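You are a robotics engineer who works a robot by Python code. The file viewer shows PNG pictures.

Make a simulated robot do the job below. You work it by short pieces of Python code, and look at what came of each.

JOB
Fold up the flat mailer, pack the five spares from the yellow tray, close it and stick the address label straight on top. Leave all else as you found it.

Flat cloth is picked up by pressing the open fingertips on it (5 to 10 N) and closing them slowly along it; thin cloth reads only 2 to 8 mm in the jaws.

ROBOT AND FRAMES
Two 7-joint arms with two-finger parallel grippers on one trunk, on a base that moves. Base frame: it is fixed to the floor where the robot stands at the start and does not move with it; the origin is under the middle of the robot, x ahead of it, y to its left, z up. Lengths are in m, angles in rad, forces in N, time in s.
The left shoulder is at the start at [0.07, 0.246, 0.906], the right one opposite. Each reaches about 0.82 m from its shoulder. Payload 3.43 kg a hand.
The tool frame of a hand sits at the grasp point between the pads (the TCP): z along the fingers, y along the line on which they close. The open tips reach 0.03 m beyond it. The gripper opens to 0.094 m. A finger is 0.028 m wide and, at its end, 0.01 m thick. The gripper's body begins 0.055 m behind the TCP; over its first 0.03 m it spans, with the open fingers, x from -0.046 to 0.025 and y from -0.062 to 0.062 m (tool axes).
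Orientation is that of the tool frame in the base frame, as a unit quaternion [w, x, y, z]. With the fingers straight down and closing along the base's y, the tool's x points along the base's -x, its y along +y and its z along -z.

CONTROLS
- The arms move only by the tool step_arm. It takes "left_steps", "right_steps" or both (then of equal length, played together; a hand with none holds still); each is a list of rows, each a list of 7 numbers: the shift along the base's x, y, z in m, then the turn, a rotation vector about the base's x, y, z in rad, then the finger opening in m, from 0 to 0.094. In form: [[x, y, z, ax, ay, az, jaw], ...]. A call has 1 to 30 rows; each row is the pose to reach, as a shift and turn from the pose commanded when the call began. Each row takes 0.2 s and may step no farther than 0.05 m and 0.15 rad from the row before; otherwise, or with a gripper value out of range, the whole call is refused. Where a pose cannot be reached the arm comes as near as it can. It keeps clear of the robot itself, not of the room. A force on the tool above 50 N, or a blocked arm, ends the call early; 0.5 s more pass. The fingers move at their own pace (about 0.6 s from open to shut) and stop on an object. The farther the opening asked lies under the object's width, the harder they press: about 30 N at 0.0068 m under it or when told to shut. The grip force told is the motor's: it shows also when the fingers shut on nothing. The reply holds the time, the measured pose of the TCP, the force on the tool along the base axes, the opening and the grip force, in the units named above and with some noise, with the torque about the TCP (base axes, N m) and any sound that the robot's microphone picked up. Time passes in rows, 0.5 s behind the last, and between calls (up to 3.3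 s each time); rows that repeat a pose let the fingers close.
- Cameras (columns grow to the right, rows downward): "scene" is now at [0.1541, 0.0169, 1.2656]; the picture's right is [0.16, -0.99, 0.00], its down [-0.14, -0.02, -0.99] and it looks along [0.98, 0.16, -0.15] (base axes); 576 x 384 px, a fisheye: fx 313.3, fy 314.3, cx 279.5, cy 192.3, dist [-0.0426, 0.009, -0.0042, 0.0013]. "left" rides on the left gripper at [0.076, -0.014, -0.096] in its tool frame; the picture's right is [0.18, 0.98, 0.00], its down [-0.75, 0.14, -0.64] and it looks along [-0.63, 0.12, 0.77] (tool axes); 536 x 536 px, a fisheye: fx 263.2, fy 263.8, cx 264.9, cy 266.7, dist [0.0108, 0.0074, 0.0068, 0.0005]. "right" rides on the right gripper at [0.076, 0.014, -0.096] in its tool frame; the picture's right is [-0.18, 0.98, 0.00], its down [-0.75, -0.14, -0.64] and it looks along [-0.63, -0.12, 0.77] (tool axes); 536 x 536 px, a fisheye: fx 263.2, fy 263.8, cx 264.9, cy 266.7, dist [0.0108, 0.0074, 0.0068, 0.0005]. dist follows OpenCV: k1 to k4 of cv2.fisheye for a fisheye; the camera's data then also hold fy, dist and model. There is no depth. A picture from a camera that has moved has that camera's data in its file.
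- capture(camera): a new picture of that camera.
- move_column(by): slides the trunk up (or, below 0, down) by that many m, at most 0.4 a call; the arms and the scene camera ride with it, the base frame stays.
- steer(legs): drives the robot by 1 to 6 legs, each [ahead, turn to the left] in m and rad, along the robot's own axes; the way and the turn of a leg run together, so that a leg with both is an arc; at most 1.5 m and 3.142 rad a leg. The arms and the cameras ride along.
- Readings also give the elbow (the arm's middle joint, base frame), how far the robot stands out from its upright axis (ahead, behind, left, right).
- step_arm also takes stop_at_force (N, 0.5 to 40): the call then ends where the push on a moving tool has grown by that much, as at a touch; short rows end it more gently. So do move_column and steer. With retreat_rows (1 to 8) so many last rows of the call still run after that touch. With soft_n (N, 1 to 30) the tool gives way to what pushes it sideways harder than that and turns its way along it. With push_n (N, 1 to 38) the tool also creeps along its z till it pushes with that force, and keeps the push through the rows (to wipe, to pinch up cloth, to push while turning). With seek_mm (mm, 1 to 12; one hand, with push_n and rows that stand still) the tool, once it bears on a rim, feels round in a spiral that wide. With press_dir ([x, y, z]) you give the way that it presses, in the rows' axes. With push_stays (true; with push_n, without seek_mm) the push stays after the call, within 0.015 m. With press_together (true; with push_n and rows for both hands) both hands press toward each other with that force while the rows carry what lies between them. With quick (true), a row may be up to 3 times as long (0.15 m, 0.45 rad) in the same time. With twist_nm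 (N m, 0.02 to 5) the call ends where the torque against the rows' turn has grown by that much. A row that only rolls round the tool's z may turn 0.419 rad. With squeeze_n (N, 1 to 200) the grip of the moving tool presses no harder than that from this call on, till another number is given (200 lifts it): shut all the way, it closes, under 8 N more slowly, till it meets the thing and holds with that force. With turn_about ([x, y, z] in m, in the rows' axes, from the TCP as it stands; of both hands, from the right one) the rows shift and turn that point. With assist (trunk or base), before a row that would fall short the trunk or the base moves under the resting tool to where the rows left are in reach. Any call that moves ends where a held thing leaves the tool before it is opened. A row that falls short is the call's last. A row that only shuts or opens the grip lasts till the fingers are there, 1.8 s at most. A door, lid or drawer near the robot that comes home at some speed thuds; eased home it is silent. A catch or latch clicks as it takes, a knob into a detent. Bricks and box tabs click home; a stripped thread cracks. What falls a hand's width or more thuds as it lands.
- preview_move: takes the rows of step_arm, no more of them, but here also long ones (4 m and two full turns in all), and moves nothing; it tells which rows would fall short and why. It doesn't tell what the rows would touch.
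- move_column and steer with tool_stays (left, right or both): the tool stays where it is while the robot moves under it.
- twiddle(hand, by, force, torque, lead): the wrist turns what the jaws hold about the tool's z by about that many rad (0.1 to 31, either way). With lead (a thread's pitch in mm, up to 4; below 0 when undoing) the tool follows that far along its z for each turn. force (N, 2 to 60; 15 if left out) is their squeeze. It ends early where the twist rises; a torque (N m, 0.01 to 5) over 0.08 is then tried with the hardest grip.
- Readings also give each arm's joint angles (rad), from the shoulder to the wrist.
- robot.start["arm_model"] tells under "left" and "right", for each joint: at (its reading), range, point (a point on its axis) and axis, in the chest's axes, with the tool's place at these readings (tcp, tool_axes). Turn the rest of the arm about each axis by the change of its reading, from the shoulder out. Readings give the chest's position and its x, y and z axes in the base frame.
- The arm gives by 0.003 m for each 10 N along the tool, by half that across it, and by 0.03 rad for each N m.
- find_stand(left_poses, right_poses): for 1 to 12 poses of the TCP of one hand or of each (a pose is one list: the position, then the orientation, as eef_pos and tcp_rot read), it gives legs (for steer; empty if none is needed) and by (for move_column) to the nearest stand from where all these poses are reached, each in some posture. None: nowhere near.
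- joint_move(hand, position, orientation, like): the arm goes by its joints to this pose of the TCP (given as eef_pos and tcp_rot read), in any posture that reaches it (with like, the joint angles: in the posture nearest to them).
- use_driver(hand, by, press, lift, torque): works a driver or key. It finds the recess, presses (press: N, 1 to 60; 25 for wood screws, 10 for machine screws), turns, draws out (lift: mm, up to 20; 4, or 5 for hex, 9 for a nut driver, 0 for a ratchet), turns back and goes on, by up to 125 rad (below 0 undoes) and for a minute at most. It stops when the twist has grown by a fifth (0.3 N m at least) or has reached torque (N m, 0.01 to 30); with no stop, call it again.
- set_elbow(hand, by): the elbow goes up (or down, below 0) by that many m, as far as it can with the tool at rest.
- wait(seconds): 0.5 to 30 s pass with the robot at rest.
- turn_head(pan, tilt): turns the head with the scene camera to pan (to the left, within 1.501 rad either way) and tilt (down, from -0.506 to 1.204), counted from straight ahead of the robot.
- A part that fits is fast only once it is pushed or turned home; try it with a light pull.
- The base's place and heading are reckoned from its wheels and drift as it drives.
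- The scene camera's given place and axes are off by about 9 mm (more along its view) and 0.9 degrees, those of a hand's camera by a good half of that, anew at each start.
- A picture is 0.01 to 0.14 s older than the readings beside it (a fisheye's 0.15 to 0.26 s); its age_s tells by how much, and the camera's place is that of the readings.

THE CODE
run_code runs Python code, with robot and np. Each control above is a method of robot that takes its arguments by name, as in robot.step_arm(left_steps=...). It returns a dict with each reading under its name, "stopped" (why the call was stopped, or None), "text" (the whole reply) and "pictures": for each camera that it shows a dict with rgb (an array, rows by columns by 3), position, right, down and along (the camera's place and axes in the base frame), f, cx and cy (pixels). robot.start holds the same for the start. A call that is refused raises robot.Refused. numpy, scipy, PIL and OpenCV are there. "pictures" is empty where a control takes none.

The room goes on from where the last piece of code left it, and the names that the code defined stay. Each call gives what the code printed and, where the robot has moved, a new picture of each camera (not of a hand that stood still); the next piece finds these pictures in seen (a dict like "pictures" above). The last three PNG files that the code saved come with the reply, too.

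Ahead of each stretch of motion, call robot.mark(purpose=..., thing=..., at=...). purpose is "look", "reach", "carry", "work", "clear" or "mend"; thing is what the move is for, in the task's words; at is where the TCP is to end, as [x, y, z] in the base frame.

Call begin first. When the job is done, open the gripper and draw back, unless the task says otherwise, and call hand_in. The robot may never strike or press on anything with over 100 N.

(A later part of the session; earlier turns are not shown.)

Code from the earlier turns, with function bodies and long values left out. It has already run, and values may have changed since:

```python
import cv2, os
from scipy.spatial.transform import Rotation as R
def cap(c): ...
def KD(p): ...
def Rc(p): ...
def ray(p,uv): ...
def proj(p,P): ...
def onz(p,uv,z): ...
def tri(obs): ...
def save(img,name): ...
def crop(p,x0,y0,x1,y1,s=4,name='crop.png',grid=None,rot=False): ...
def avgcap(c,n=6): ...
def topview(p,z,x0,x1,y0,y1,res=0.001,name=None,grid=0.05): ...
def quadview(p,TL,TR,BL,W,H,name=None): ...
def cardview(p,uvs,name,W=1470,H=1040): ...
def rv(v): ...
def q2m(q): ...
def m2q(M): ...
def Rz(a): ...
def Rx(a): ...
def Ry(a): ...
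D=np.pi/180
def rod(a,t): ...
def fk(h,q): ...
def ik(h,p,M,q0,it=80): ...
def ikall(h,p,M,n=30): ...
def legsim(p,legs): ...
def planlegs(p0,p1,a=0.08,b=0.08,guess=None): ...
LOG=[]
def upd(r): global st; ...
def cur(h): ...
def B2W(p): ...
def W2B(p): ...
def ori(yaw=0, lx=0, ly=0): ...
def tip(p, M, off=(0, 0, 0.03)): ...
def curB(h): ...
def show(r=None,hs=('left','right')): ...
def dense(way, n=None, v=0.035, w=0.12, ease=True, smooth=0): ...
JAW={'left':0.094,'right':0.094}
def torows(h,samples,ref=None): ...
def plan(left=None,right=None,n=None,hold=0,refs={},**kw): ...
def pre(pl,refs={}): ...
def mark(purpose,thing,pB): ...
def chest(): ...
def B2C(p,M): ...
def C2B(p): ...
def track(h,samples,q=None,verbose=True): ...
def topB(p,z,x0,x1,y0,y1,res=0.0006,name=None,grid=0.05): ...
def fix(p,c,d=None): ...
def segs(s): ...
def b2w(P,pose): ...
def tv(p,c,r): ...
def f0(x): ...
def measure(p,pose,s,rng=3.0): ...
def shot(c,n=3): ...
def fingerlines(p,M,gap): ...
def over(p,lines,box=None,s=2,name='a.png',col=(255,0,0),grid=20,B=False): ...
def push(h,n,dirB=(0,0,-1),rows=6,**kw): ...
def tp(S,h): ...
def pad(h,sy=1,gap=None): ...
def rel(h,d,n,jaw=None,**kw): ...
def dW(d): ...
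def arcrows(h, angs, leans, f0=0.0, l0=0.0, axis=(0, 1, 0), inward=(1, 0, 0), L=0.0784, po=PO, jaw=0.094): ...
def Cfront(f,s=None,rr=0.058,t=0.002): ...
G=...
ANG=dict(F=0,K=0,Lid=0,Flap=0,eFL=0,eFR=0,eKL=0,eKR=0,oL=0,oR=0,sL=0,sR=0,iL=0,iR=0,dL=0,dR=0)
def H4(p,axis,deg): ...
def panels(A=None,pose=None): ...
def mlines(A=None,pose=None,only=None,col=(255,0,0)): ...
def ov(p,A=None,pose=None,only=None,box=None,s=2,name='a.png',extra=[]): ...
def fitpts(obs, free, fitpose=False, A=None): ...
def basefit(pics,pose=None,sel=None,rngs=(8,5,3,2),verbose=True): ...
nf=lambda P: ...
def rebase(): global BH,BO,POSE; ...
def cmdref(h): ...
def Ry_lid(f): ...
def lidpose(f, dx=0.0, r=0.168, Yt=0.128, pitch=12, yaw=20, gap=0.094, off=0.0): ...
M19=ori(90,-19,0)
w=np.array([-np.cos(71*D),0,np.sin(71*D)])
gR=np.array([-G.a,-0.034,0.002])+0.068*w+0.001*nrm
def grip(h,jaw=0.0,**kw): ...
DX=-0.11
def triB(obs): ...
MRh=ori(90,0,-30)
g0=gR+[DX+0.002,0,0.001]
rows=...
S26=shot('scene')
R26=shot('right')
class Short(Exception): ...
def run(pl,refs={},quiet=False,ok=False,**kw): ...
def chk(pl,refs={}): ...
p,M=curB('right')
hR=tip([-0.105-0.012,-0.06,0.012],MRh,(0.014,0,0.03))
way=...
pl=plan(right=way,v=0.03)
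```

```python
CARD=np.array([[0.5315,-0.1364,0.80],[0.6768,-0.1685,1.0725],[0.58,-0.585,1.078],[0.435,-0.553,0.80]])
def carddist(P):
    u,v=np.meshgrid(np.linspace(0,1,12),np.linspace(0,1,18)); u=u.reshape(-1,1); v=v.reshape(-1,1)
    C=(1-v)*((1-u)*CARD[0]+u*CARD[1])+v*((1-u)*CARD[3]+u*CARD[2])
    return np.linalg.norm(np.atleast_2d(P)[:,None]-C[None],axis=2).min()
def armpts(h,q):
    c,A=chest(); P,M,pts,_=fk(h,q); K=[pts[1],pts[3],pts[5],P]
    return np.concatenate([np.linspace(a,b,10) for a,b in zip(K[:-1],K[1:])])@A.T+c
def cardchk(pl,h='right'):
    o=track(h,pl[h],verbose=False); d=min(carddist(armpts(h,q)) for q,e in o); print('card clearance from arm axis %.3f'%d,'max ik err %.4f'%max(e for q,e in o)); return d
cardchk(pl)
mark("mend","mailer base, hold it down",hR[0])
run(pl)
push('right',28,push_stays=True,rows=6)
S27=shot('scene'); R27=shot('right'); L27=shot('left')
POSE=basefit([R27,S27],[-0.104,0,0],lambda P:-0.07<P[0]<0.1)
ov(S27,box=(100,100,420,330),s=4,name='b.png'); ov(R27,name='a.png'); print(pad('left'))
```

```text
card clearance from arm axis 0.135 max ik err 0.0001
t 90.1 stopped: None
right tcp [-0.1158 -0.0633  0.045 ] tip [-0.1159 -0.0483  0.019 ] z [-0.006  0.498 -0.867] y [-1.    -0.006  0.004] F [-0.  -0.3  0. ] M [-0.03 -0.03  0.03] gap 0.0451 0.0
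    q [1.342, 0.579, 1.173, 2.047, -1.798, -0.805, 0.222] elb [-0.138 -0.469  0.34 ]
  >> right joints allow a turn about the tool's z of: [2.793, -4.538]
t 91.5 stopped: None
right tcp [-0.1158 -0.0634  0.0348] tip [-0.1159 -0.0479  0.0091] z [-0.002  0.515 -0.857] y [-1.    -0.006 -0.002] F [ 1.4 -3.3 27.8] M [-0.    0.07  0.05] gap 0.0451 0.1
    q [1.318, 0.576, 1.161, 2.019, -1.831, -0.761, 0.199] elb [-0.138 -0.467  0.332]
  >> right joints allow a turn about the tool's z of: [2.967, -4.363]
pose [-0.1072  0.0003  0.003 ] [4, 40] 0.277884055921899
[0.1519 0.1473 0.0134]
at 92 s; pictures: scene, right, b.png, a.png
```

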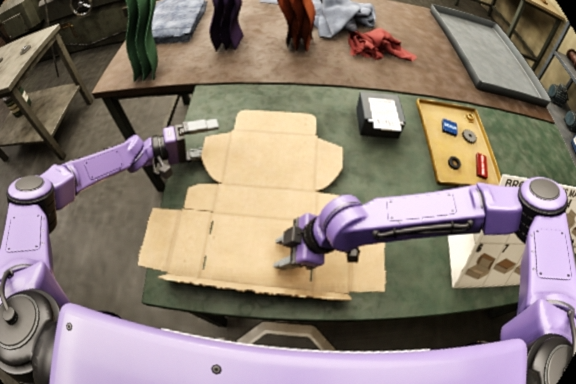

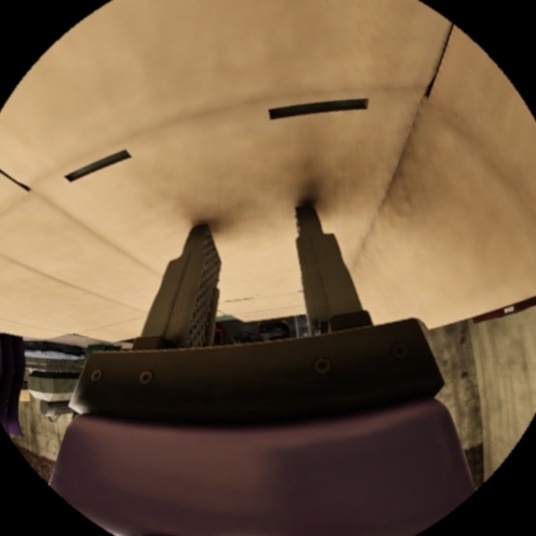

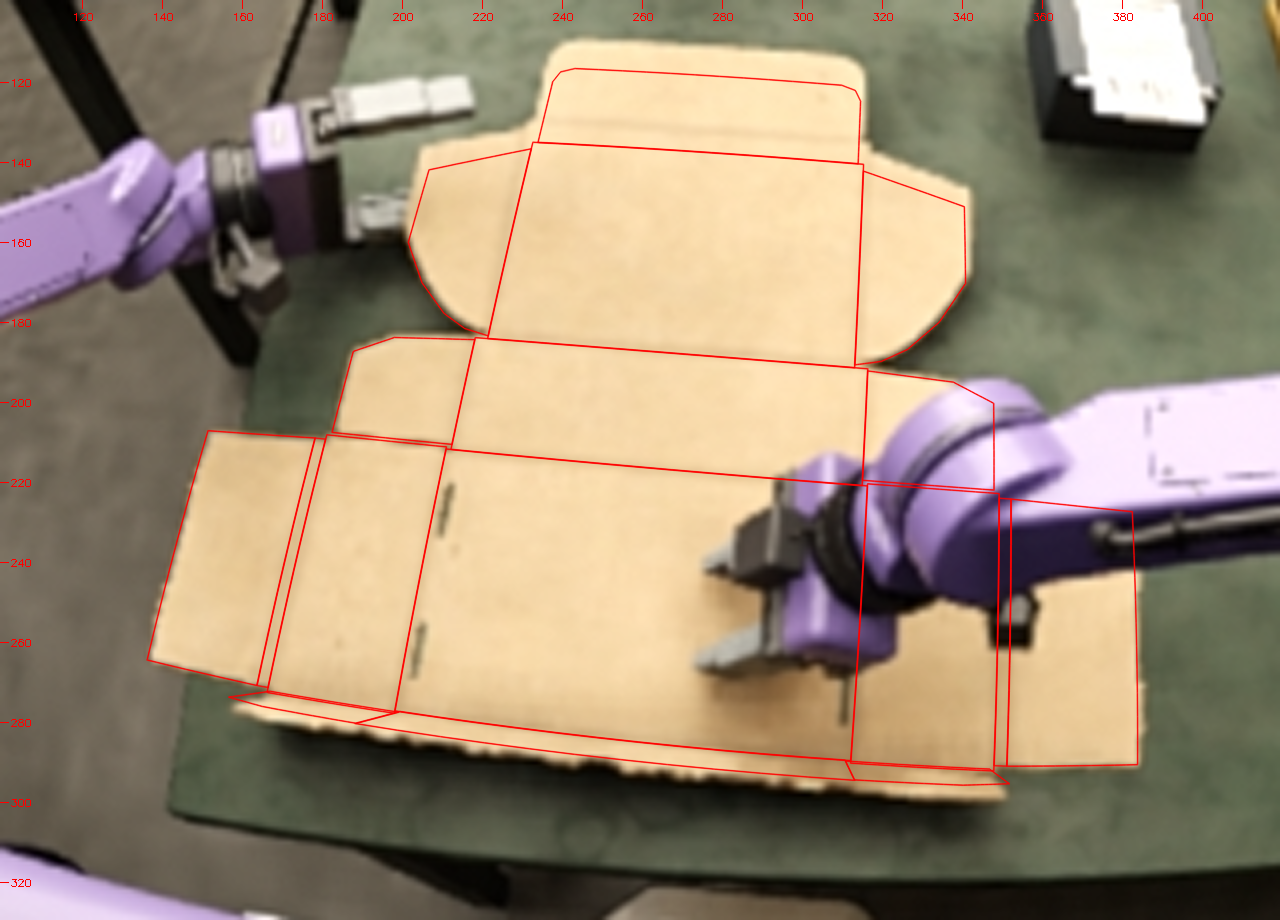

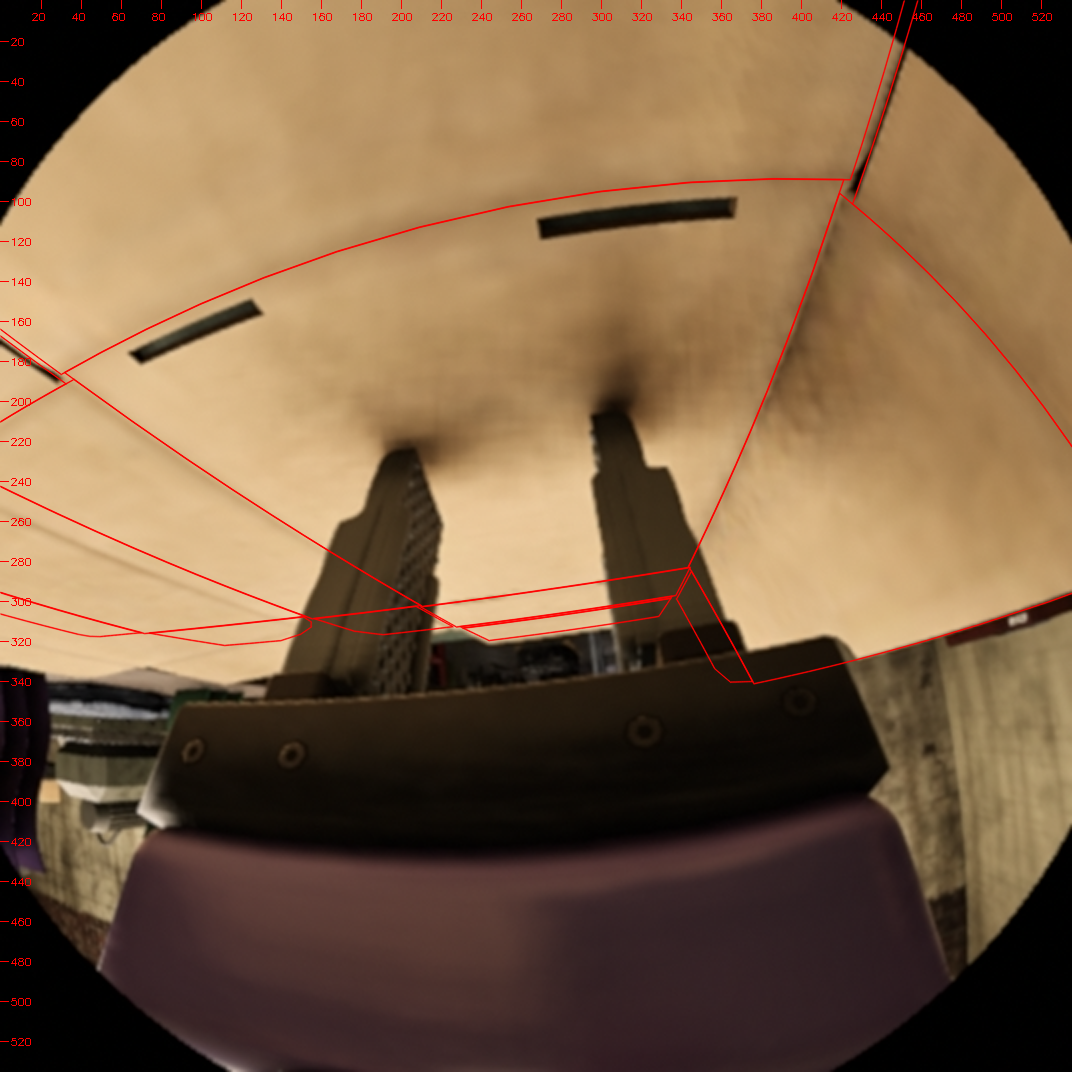

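```python
POSE=np.array([-0.1065,0.0005,0.002]); rebase(); ANG['F']=69
def lp(f):
    k=max(0,1-(f-4)/45); return lidpose(f,0,r=0.177,Yt=0.135+0.012*k,pitch=11*k,yaw=25*k,gap=0.03+0.064*max(0,1-(f-4)/60))
print(lp(4)[0],curB('left')[0],R.from_matrix(lp(4)[1]@curB('left')[1].T).as_rotvec())
pl={'left':[lp(f) for f in (6,10,15,20.5,26,31.5,37,42.5,48,54,60,66,72,78,83,85)]}
chk(pl); track('left',pl['left'])
mark("work","back wall of the mailer",pl['left'][-1][0])
run(pl); show(hs=('right',))
S28=shot('scene'); R28=shot('right'); L28=shot('left')
ov(S28,dict(K=83,Lid=5),box=(60,40,420,330),s=3,name='b.png'); ov(L28,dict(K=83,Lid=5),name='a.png'); save(R28['rgb'],'c.png')
```

```text
[0.2461 0.1656 0.0635] [0.2485 0.1644 0.0643] [-0.0131 -0.0411  0.0031]
left 0 [ 1.1   0.85  1.31  1.02  0.68 -1.17 -0.51] err 0.0000 elb [-0.1   0.36  0.31]
left 3 [ 1.07  0.86  1.39  0.99  0.71 -1.42 -0.63] err 0.0000 elb [-0.1   0.36  0.3 ]
left 6 [ 1.09  0.89  1.43  1.01  0.67 -1.63 -0.77] err 0.0000 elb [-0.1   0.37  0.31]
left 9 [ 1.14  0.99  1.45  1.17  0.57 -1.67 -0.99] err 0.0000 elb [-0.12  0.39  0.33]
left 12 [ 1.11  1.18  1.48  1.45  0.49 -1.55 -1.35] err 0.0000 elb [-0.16  0.42  0.35]
left 15 [ 1.07  1.31  1.5   1.63  0.45 -1.49 -1.63] err 0.0001 elb [-0.19  0.43  0.36]
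t 95.3 stopped: None
left tcp [0.0842 0.1643 0.1816] tip [0.0844 0.1343 0.1816] z [ 0.004 -1.     0.002] y [ 0.997  0.004 -0.083] F [ 2.  -0.2  0.2] M [-0.03 -0.01  0.08] gap 0.0304 1.1
    q [1.108, 1.314, 1.454, 1.641, 0.464, -1.475, -1.648] elb [-0.188  0.432  0.362]
  >> left joints allow a turn about the tool's z of: [1.396, -4.712]
t 95.3 stopped: None
right tcp [-0.0095 -0.0639  0.0348] tip [-0.0095 -0.0484  0.0091] z [-0.001  0.515 -0.857] y [-1.    -0.004 -0.002] F [ 1.7 -1.2 26.8] M [-0.02  0.04  0.05] gap 0.0451 0.0
    q [1.318, 0.576, 1.161, 2.021, -1.831, -0.761, 0.199] elb [-0.032 -0.468  0.332]
  >> left joints allow a turn about the tool's z of: [1.396, -4.712]
at 95 s; pictures: scene, left, b.png, a.png, c.png
```

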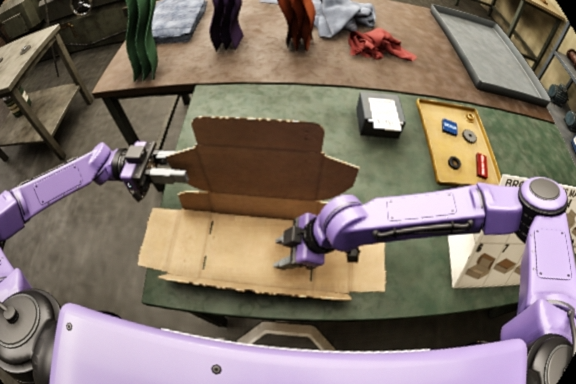

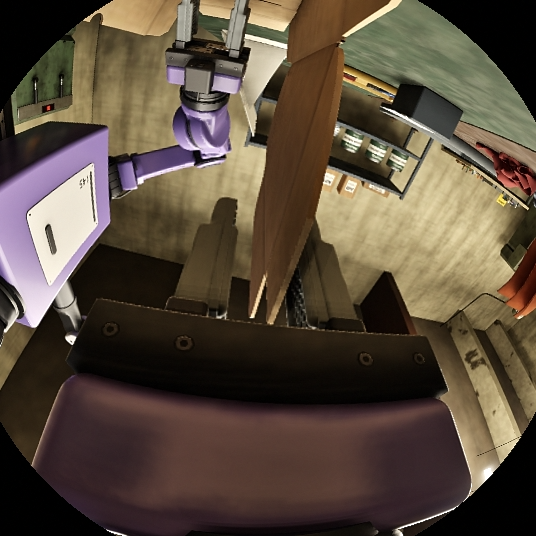

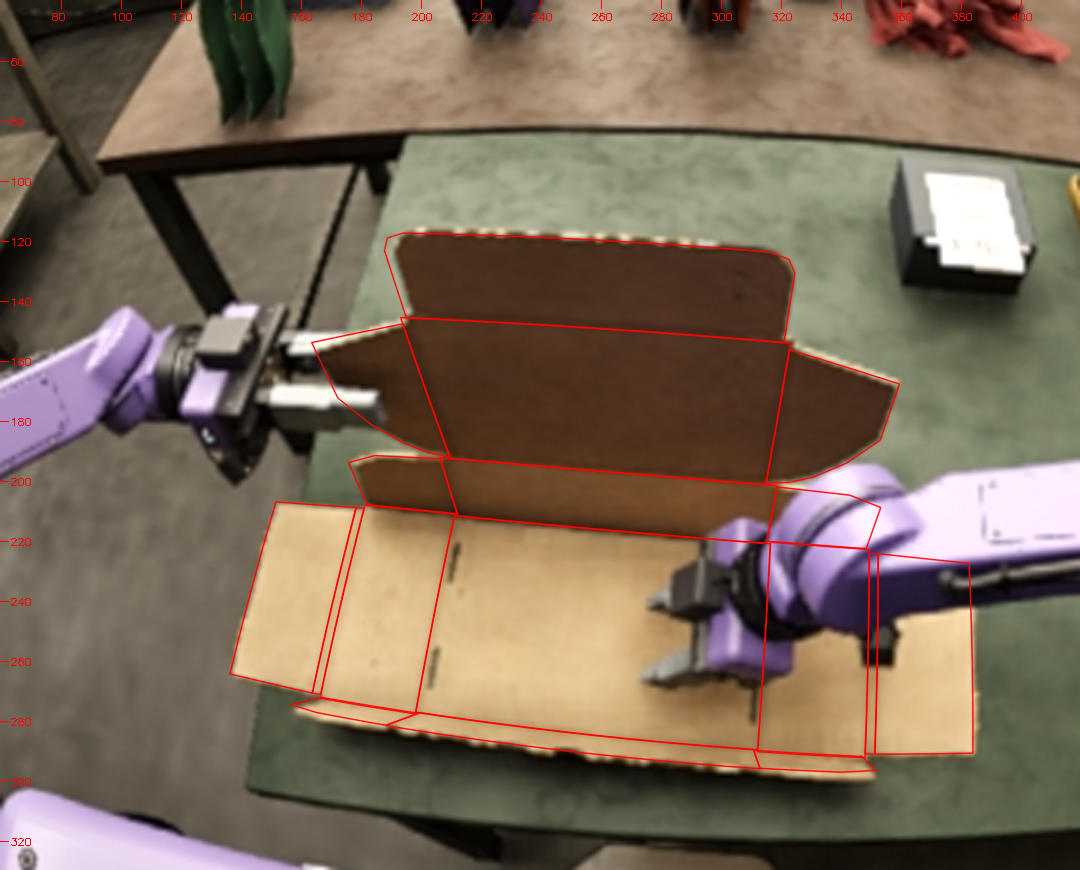

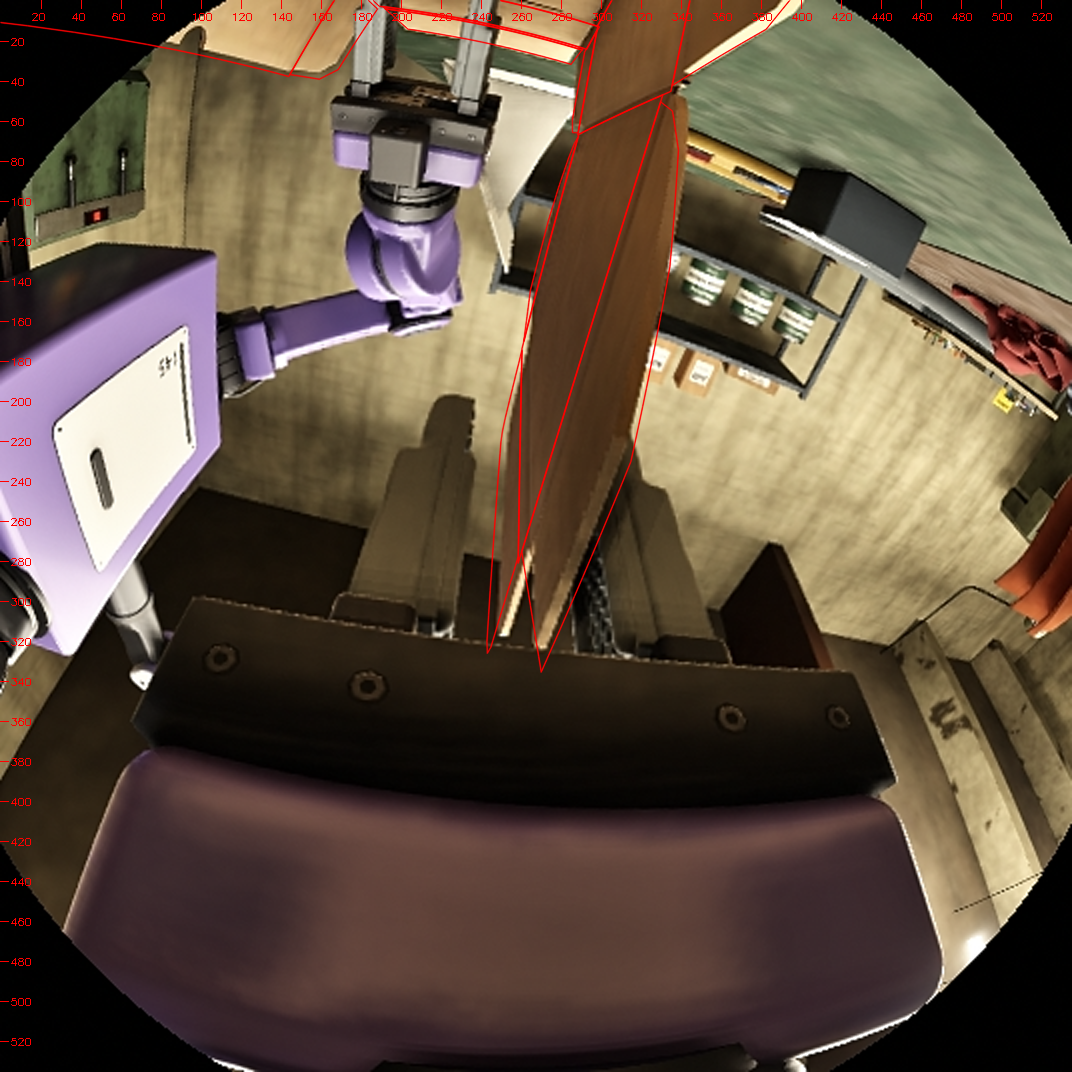

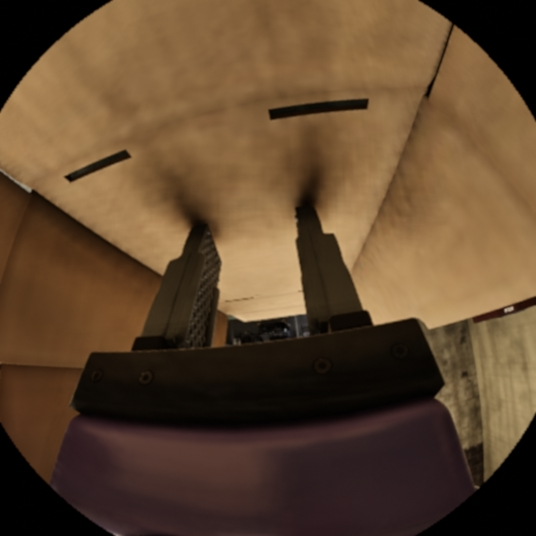

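```python
ANG.update(K=83,Lid=4)
hR=tip([-0.012,-0.21,0.010],MRh,(0.014,0,0.03))
rf={'right':cmdref('right')}; p,M=curB('right')
pl=plan(right=[(p+[0,0,0.010],MRh,.04),(p+[0,-0.02,0.02],MRh,.04),(hR[0]+[0,0.02,0.012],MRh,.035),(*hR,.035)],refs=rf,v=0.04)
chk(pl,rf); cardchk(pl)
mark("work","back wall of the mailer",curB('left')[0])
grip('left')
mark("work","mailer side panel, hold it down",hR[0])
run(pl,refs=rf)
push('right',20,push_stays=True,rows=4); show(hs=('left',))
S29=shot('scene'); R29=shot('right'); L29=shot('left')
POSE=basefit([S29],[-0.005,0,0],lambda P:-0.08<P[0]<0.08)
ov(S29,dict(K=83,Lid=5),box=(60,40,420,330),s=3,name='b.png')
```

```text
card clearance from arm axis 0.138 max ik err 0.0000
t 95.9 stopped: None
left tcp [0.0846 0.1645 0.1819] tip [0.0848 0.1345 0.1819] z [ 0.007 -1.     0.001] y [ 0.997  0.007 -0.072] F [ 3.9 -0.9  1. ] M [ 0.03 -0.43  0.16] gap 0.0068 29.9
    q [1.108, 1.314, 1.456, 1.641, 0.464, -1.473, -1.658] elb [-0.188  0.432  0.362]
  >> left joints allow a turn about the tool's z of: [1.396, -4.712]
t 97.8 stopped: None
right tcp [-0.0138 -0.2142  0.0393] tip [-0.0137 -0.1998  0.013 ] z [ 0.001  0.483 -0.875] y [-1.     0.004  0.001] F [ 0.9 -0.  -0.2] M [ 0.04 -0.01  0.03] gap 0.0353 0.0
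    q [1.431, 1.077, 1.021, 2.204, -1.63, -0.719, -0.283] elb [-0.122 -0.574  0.375]
  >> right joints allow a turn about the tool's z of: [3.316, -2.618]
t 98.8 stopped: None
right tcp [-0.0114 -0.2136  0.0357] tip [-0.0112 -0.1989  0.0095] z [ 0.005  0.49  -0.872] y [-1.     0.008 -0.002] F [ 0.1  0.1 21.7] M [ 0.04 -0.07 -0.02] gap 0.0355 0.8
    q [1.421, 1.072, 1.014, 2.19, -1.642, -0.691, -0.295] elb [-0.127 -0.574  0.375]
  >> right joints allow a turn about the tool's z of: [3.316, -2.618]
t 98.8 stopped: None
left tcp [0.0861 0.1644 0.181 ] tip [0.0862 0.1344 0.1811] z [ 0.003 -1.     0.003] y [ 0.996  0.003 -0.09 ] F [-0.4 -1.4  0.6] M [-0.02  0.13  0.06] gap 0.0064 29.7
    q [1.105, 1.309, 1.45, 1.634, 0.466, -1.478, -1.646] elb [-0.187  0.43   0.361]
  >> right joints allow a turn about the tool's z of: [3.316, -2.618]
pose [-0.0159 -0.005   0.0478] [49] 0.1562673676875053
at 99 s; pictures: scene, right, left, b.png
```

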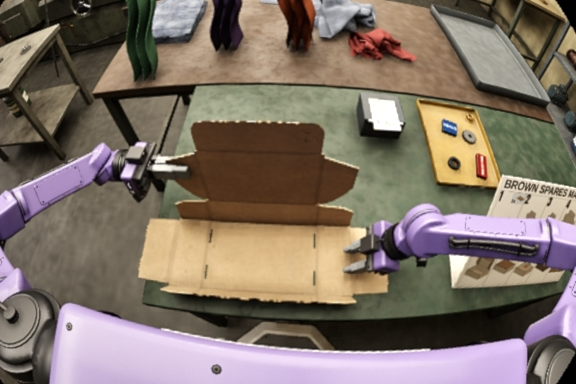

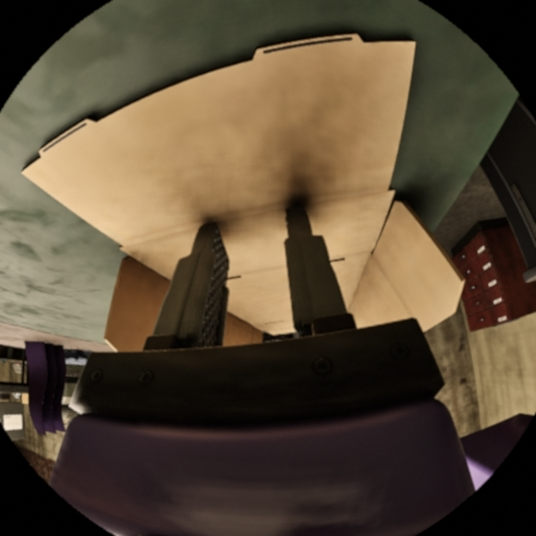

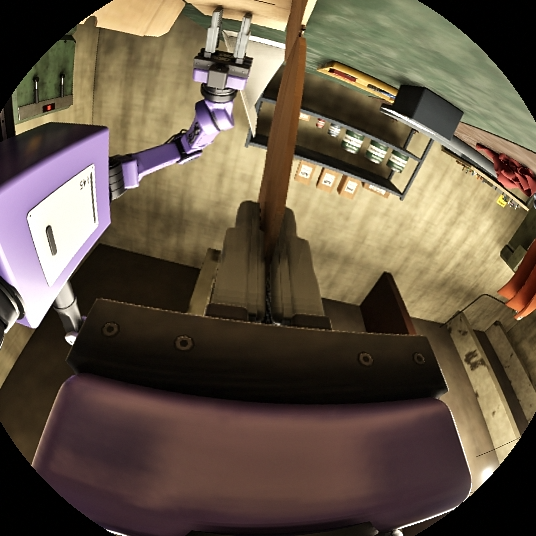

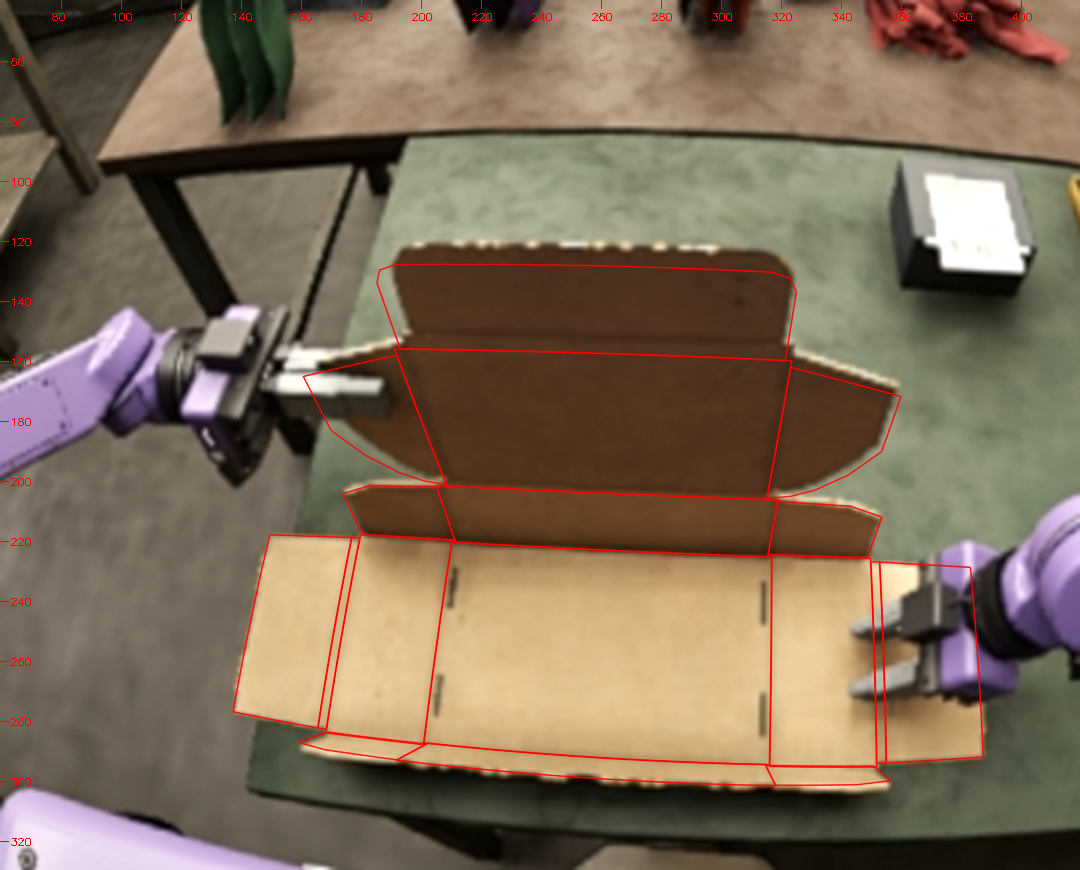

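```python
rebase()
def lp2(f,roll=None,gap=0.016,r=0.180):
    p,M,g=lidpose(f,0,r=r,Yt=0.136,pitch=0,yaw=0,gap=gap)
    if roll is not None:
        c=p+M@np.array([0,gap/2,0.03]); M=Ry_lid(roll-f)@M; p=c-M@np.array([0,gap/2,0.03])
    return p,M,g
print(curB('left')[0],lp2(82)[0])
angs=(85,90,96,102,108,114,120,126,131,135,137,137,137,137)
pl={'left':[lp2(f,roll=min(f,85+(f-85)*0.85),gap=0.016+0.004*(f-85)/50) for f in angs]}
chk(pl); track('left',pl['left'])
push('right',35,push_stays=True,rows=2)
mark("work","back wall of the mailer",pl['left'][-1][0])
run(pl); show(hs=('right',))
S30=shot('scene'); R30=shot('right'); L30=shot('left')
ov(S30,dict(K=133,Lid=8),box=(60,100,460,384),s=3,name='b.png'); ov(R30,dict(K=133,Lid=8),name='a.png')
```

```text
[0.1099 0.1643 0.181 ] [0.1007 0.166  0.1811]
left 0 [ 1.09  1.39  1.44  1.73  0.46 -1.41 -1.71] err 0.0000 elb [-0.17  0.45  0.37]
left 2 [ 1.05  1.48  1.43  1.85  0.44 -1.38 -1.93] err 0.0000 elb [-0.19  0.46  0.38]
left 4 [ 1.    1.55  1.4   1.94  0.42 -1.36 -2.19] err 0.0000 elb [-0.21  0.47  0.39]
left 6 [ 0.95  1.59  1.35  1.98  0.42 -1.35 -2.47] err 0.0000 elb [-0.23  0.47  0.39]
left 8 [ 0.91  1.6   1.3   1.99  0.42 -1.35 -2.73] err 0.0000 elb [-0.23  0.47  0.39]
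left 10 [ 0.88  1.58  1.27  1.98  0.42 -1.35 -2.88] err 0.0001 elb [-0.23  0.47  0.39]
left 12 [ 0.88  1.58  1.27  1.98  0.42 -1.35 -2.88] err 0.0001 elb [-0.23  0.47  0.39]
left 13 [ 0.88  1.58  1.27  1.98  0.42 -1.35 -2.88] err 0.0001 elb [-0.23  0.47  0.39]
t 99.5 stopped: None
right tcp [-0.0055 -0.2087  0.0355] tip [-0.0046 -0.1939  0.0094] z [ 0.031  0.495 -0.869] y [-0.998  0.055 -0.004] F [ 0.8 -2.4 33.7] M [ 0.01 -0.04 -0.02] gap 0.0355 0.1
    q [1.419, 1.07, 1.012, 2.185, -1.639, -0.684, -0.304] elb [-0.138 -0.563  0.375]
  >> right joints allow a turn about the tool's z of: [3.316, -2.618]
t 103.1 stopped: None
left tcp [-0.0549  0.1672  0.1192] tip [-0.0548  0.1372  0.1192] z [ 0.004 -1.     0.001] y [0.775 0.004 0.632] F [0.1 0.3 0. ] M [ 0.   -0.01  0.03] gap 0.0196 0.0
    q [0.935, 1.574, 1.218, 1.969, 0.429, -1.356, -2.878] elb [-0.225  0.467  0.388]
  >> left joints allow a turn about the tool's z of: [0.0, -5.76]
t 103.1 stopped: None
right tcp [-0.0056 -0.2086  0.0355] tip [-0.0045 -0.1938  0.0094] z [ 0.034  0.495 -0.868] y [-0.998  0.056 -0.007] F [-0.2 -2.5 35.2] M [ 0.05 -0.01 -0.08] gap 0.0355 0.3
    q [1.421, 1.072, 1.012, 2.187, -1.642, -0.682, -0.302] elb [-0.138 -0.563  0.375]
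  >> left joints allow a turn about the tool's z of: [0.0, -5.76]
at 103 s; pictures: scene, left, b.png, a.png
```

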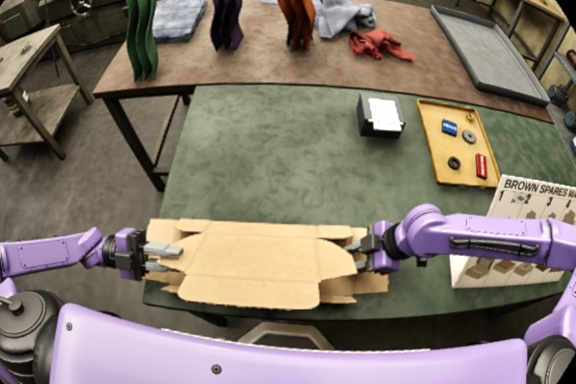

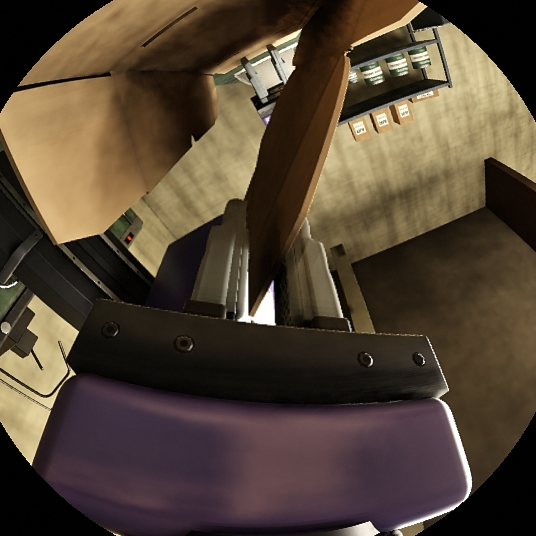

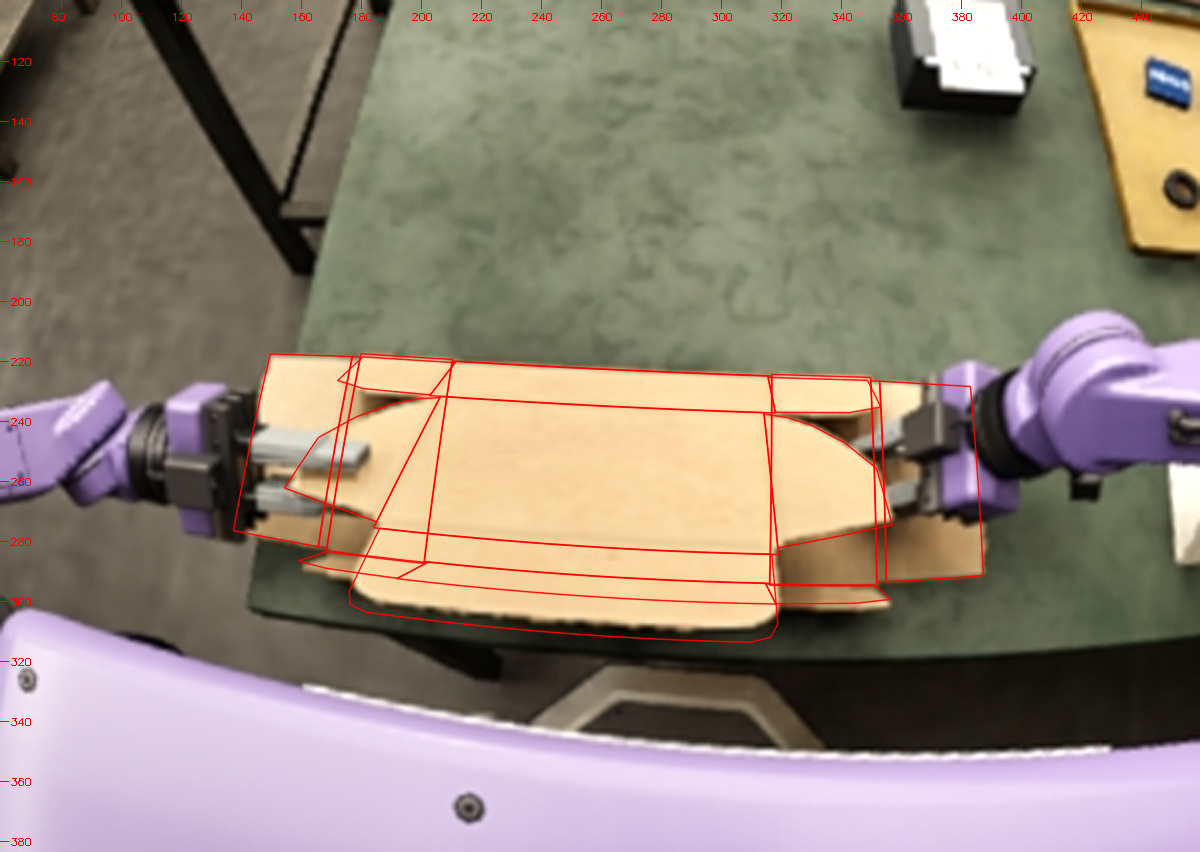

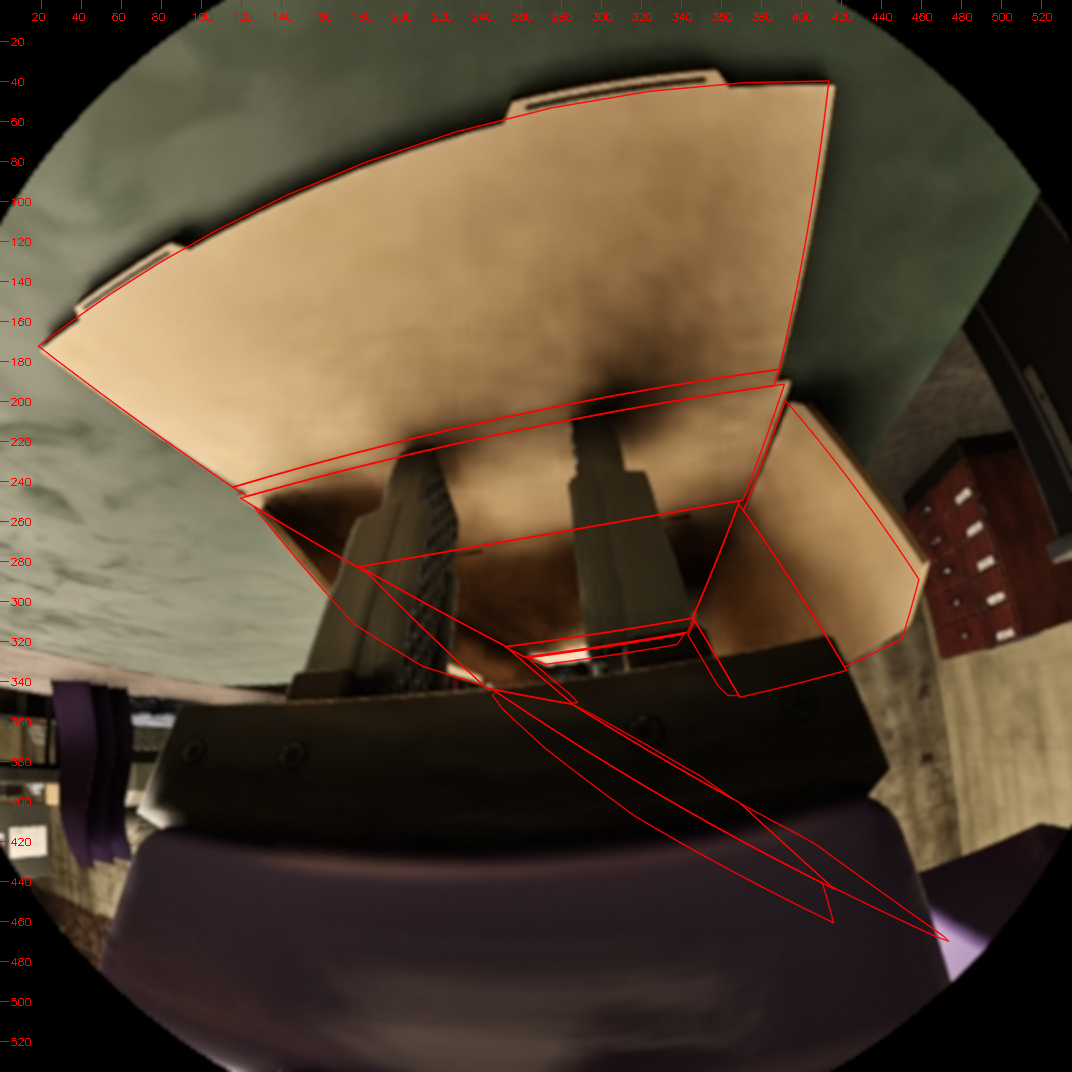

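```python
angs=(133,125,117,109,101,93,85,77,70,63,57,53)
pl={'left':[lp2(f,roll=min(f,85+(f-85)*0.85)+max(0,(70-f))*0.6,gap=0.02+0.03*max(0,(85-f)/32)) for f in angs]}
mark("clear","lid of the mailer",pl['left'][-1][0])
run(pl)
S31=shot('scene'); R31=shot('right'); L31=shot('left')
ov(S31,dict(K=65,Lid=2),box=(60,40,460,340),s=3,name='b.png'); ov(R31,dict(K=65,Lid=2),name='a.png')
```

```text
t 105.8 stopped: None
left tcp [0.1679 0.1661 0.1554] tip [0.1677 0.1361 0.1557] z [-0.008 -1.     0.01 ] y [ 0.894 -0.011 -0.448] F [-0.4  0.7  0.3] M [-0.01 -0.    0.  ] gap 0.0506 0.0
    q [1.072, 1.101, 1.492, 1.328, 0.529, -1.566, -1.229] elb [-0.105  0.414  0.335]
  >> left joints allow a turn about the tool's z of: [1.92, -4.363]
at 106 s; pictures: scene, left, b.png, a.png
```

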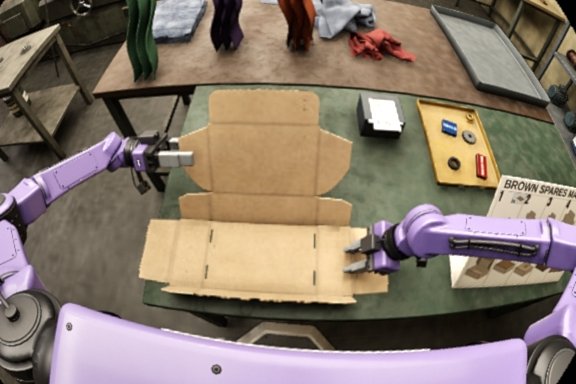

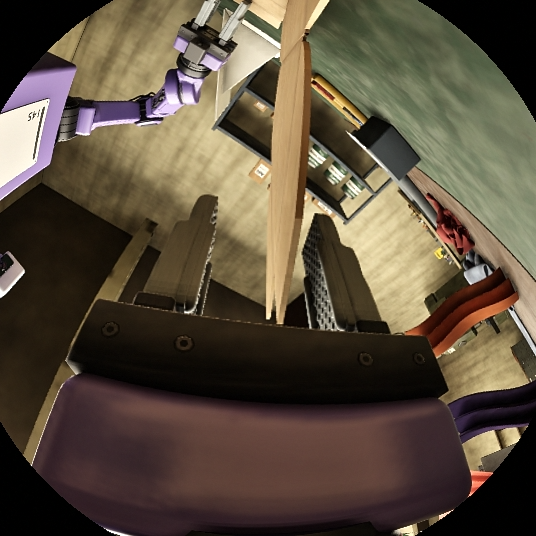

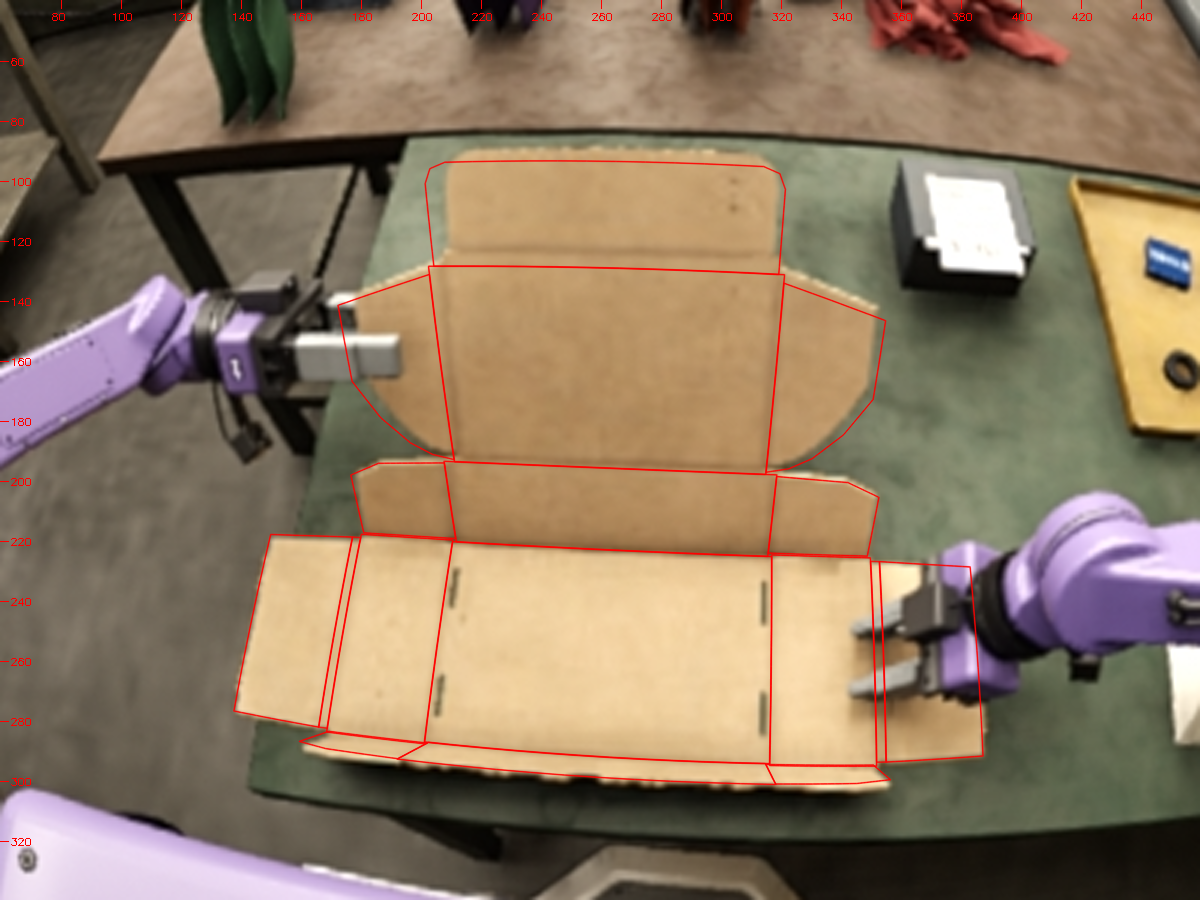

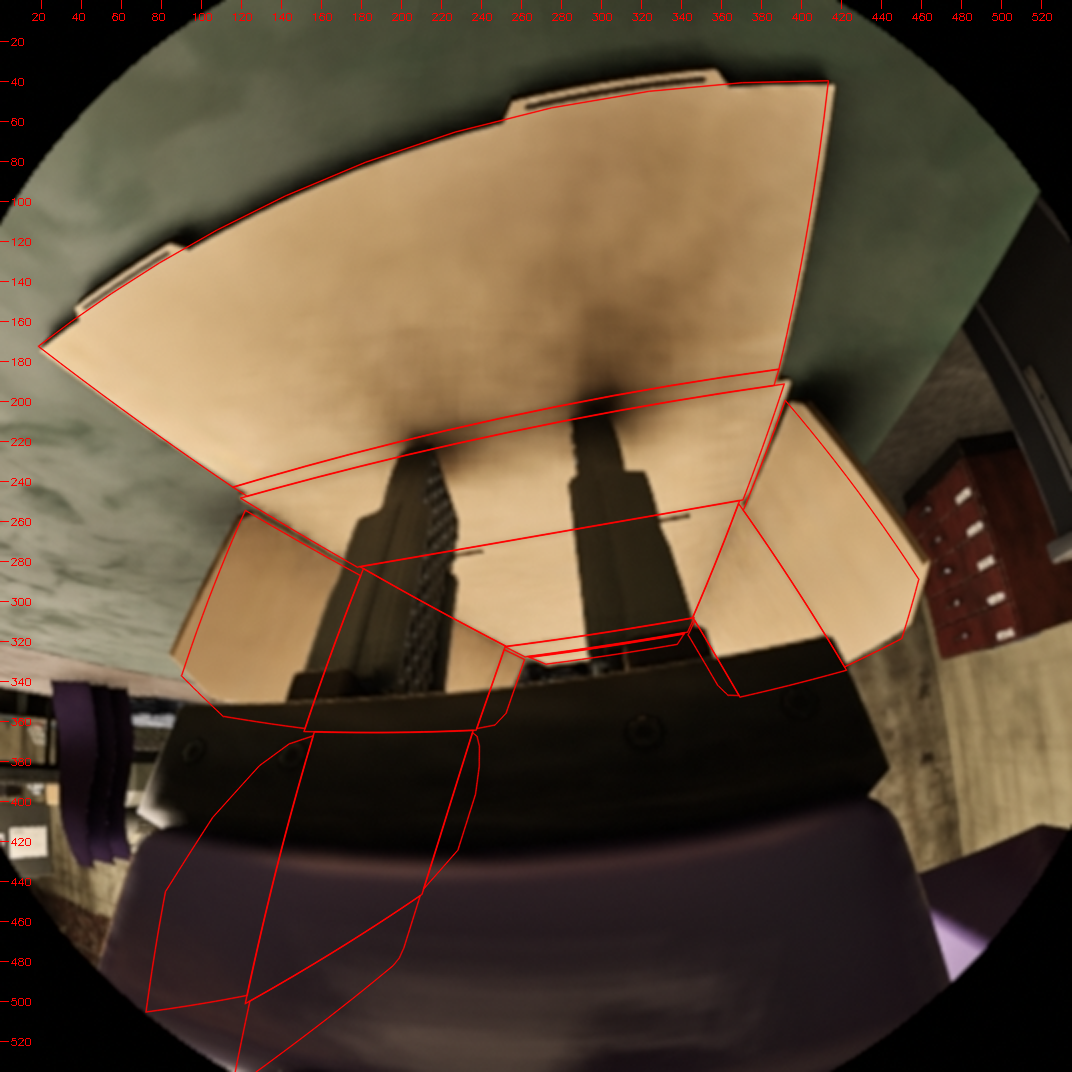

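```python
ANG.update(K=61,Lid=-1,F=68)
def earframe(w,sd,wall=None):
    s=1 if sd=='L' else -1; sx=1 if w=='K' else -1; f=(ANG[w] if wall is None else wall)*D
    return np.array([sx*G.a,s*G.be,0.002]),np.array([sx*np.cos(f),0,np.sin(f)]),np.array([-sx*np.sin(f),0,np.cos(f)]),np.array([0,s,0.])
TIPC=np.array([[x,y,0.03] for x in (-.014,.014) for y in (-.011,.011)])
def earpose(w,sd,th,M,u=0.056,v=0.03,back=0.0,wall=None):
    o,wv,n,y=earframe(w,sd,wall); t=th*D
    e=np.cos(t)*y+np.sin(t)*n; ni=-np.sin(t)*y+np.cos(t)*n
    P=o+v*wv+u*e-(0.002+back)*ni
    C=TIPC@M.T; cen=C.mean(0); sup=((C-cen)@ni).max()
    return P-sup*ni-cen,M,0.0
def handpts(p,M,jaw,side):
    # rough shell of fingers, body and camera
    P=[]
    for s in (1,-1):
        for z in np.linspace(-.055,.03,9):
            th=.010 if z>0.004 else .016
            P+=[(x,s*(jaw/2+y),z) for x in (-.014,0,.014) for y in (0,th)]
    nf=len(P)
    for z in (-.055,-.07,-.085,-.1):
        P+=[(x,y,z) for x in np.linspace(-.046,.025,6) for y in np.linspace(-.062,.062,9) if z==-.055 or abs(y)>.06 or x<-.045 or x>.024]
    cy=-.014 if side=='left' else .014
    P+=[(.076+a,cy+b,-.106+c) for a in (-.02,.024) for b in (-.02,.02) for c in (-.02,.02)]
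    for z in (-.12,-.15,-.18,-.21): P+=[(.05*np.cos(a),.05*np.sin(a),z) for a in np.linspace(0,6.28,12,endpoint=False)]
    return p+np.array(P)@M.T,nf
def pdist(Q,poly,T):
    Ti=np.linalg.inv(T); q=Q@Ti[:3,:3].T+Ti[:3,3]; pl=(poly@Ti[:3,:3].T+Ti[:3,3])[:,:2].astype(np.float32)
    d=np.array([-cv2.pointPolygonTest(pl*1000,(float(a*1000),float(b*1000)),True)/1000 for a,b in q[:,:2]])
    return np.hypot(np.maximum(d,0),q[:,2]-G.z0)
def clear(h,rows,As=None,skip=(),lim=0.012,fing=True):
    for i,(p,M,j) in enumerate(rows):
        Q,nf=handpts(p,M,j,h); A=(As[i] if isinstance(As,list) else As); msg=[]
        for n,(poly,T) in panels(A).items():
            d=pdist(Q,poly,T)
            if d[nf:].min()<lim: msg.append('body-%s %.3f'%(n,d[nf:].min()))
            if fing and n not in skip and d[:nf].min()<lim*.6: msg.append('fing-%s %.3f'%(n,d[:nf].min()))
        if Q[nf:,2].min()<lim: msg.append('body-table %.3f'%Q[nf:,2].min())
        if Q[:nf,2].min()<0.003: msg.append('fing-table %.3f'%Q[:nf,2].min())
        if msg: print('row',i,msg)
MLe=ori(-90,0,38)
p,M=curB('left'); s0=earpose('K','L',0,MLe,back=0.014)
appr=dense([(p,M,.05),(p+[0,0.066,0],M,.05),(np.array([0.15,0.245,0.12]),ori(-80,0,65),.02),(s0[0]+[0.005,0.03,0.02],MLe,0),s0],v=0.035)
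ths=(0,12,26,42,58,74,90,106,120,132,140,140,140)
sw=[earpose('K','L',t,MLe) for t in ths]
clear('left',appr); print('--'); clear('left',sw,[dict(eKL=t) for t in ths],skip=('eKL',))
print(len(appr)); print(np.array([s[0]+s[1][:,2]*.03 for s in sw]))
pl={'left':appr+sw}; chk(pl)
```

```text
row 11 ['fing-eKL 0.003']
row 12 ['fing-eKL 0.001']
--
13
[[0.11   0.1788 0.0206]
 [0.1012 0.1813 0.0254]
 [0.0898 0.1816 0.0318]
 [0.0761 0.1776 0.0393]
 [0.0633 0.1683 0.0465]
 [0.053  0.154  0.0521]
 [0.0472 0.1358 0.0554]
 [0.0457 0.1209 0.0562]
 [0.0475 0.1072 0.0552]
 [0.0516 0.0956 0.0529]
 [0.0558 0.0884 0.0506]
 [0.0558 0.0884 0.0506]
 [0.0558 0.0884 0.0506]]
at 106 s; pictures: scene
```

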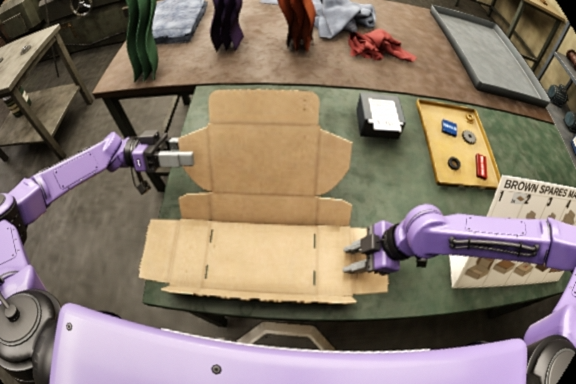

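```python
s0=earpose('K','L',0,MLe,back=0.024)
appr=dense([(p,M,.05),(p+[0,0.066,0],M,.05),(np.array([0.155,0.245,0.12]),ori(-80,0,65),.02),(s0[0]+[0.005,0.03,0.025],MLe,0),s0],v=0.035)
clear('left',appr)
mark("reach","back left ear",s0[0]); run({'left':appr},quiet=True)
mark("work","back left ear",sw[-1][0]); run({'left':[earpose('K','L',0,MLe,back=0.012)]+sw})
S32=shot('scene'); L32=shot('left')
ov(S32,dict(eKL=140),box=(110,120,310,310),s=5,name='b.png')
```

```text
row 11 ['fing-eKL 0.006']
row 12 ['fing-eKL 0.004', 'fing-table 0.000']
t 111.7 stopped: None
left tcp [0.0565 0.1068 0.0758] tip [0.0564 0.0883 0.0522] z [-0.001 -0.617 -0.787] y [ 1.    -0.002 -0.001] F [0.5 0.6 0.9] M [0.03 0.   0.01] gap 0.0001 23.6
    q [1.328, 1.306, 1.253, 2.091, -1.086, -0.791, -0.85] elb [-0.143  0.444  0.378]
  >> left joints allow a turn about the tool's z of: [2.094, -5.585]
at 112 s; pictures: scene, left, b.png
```

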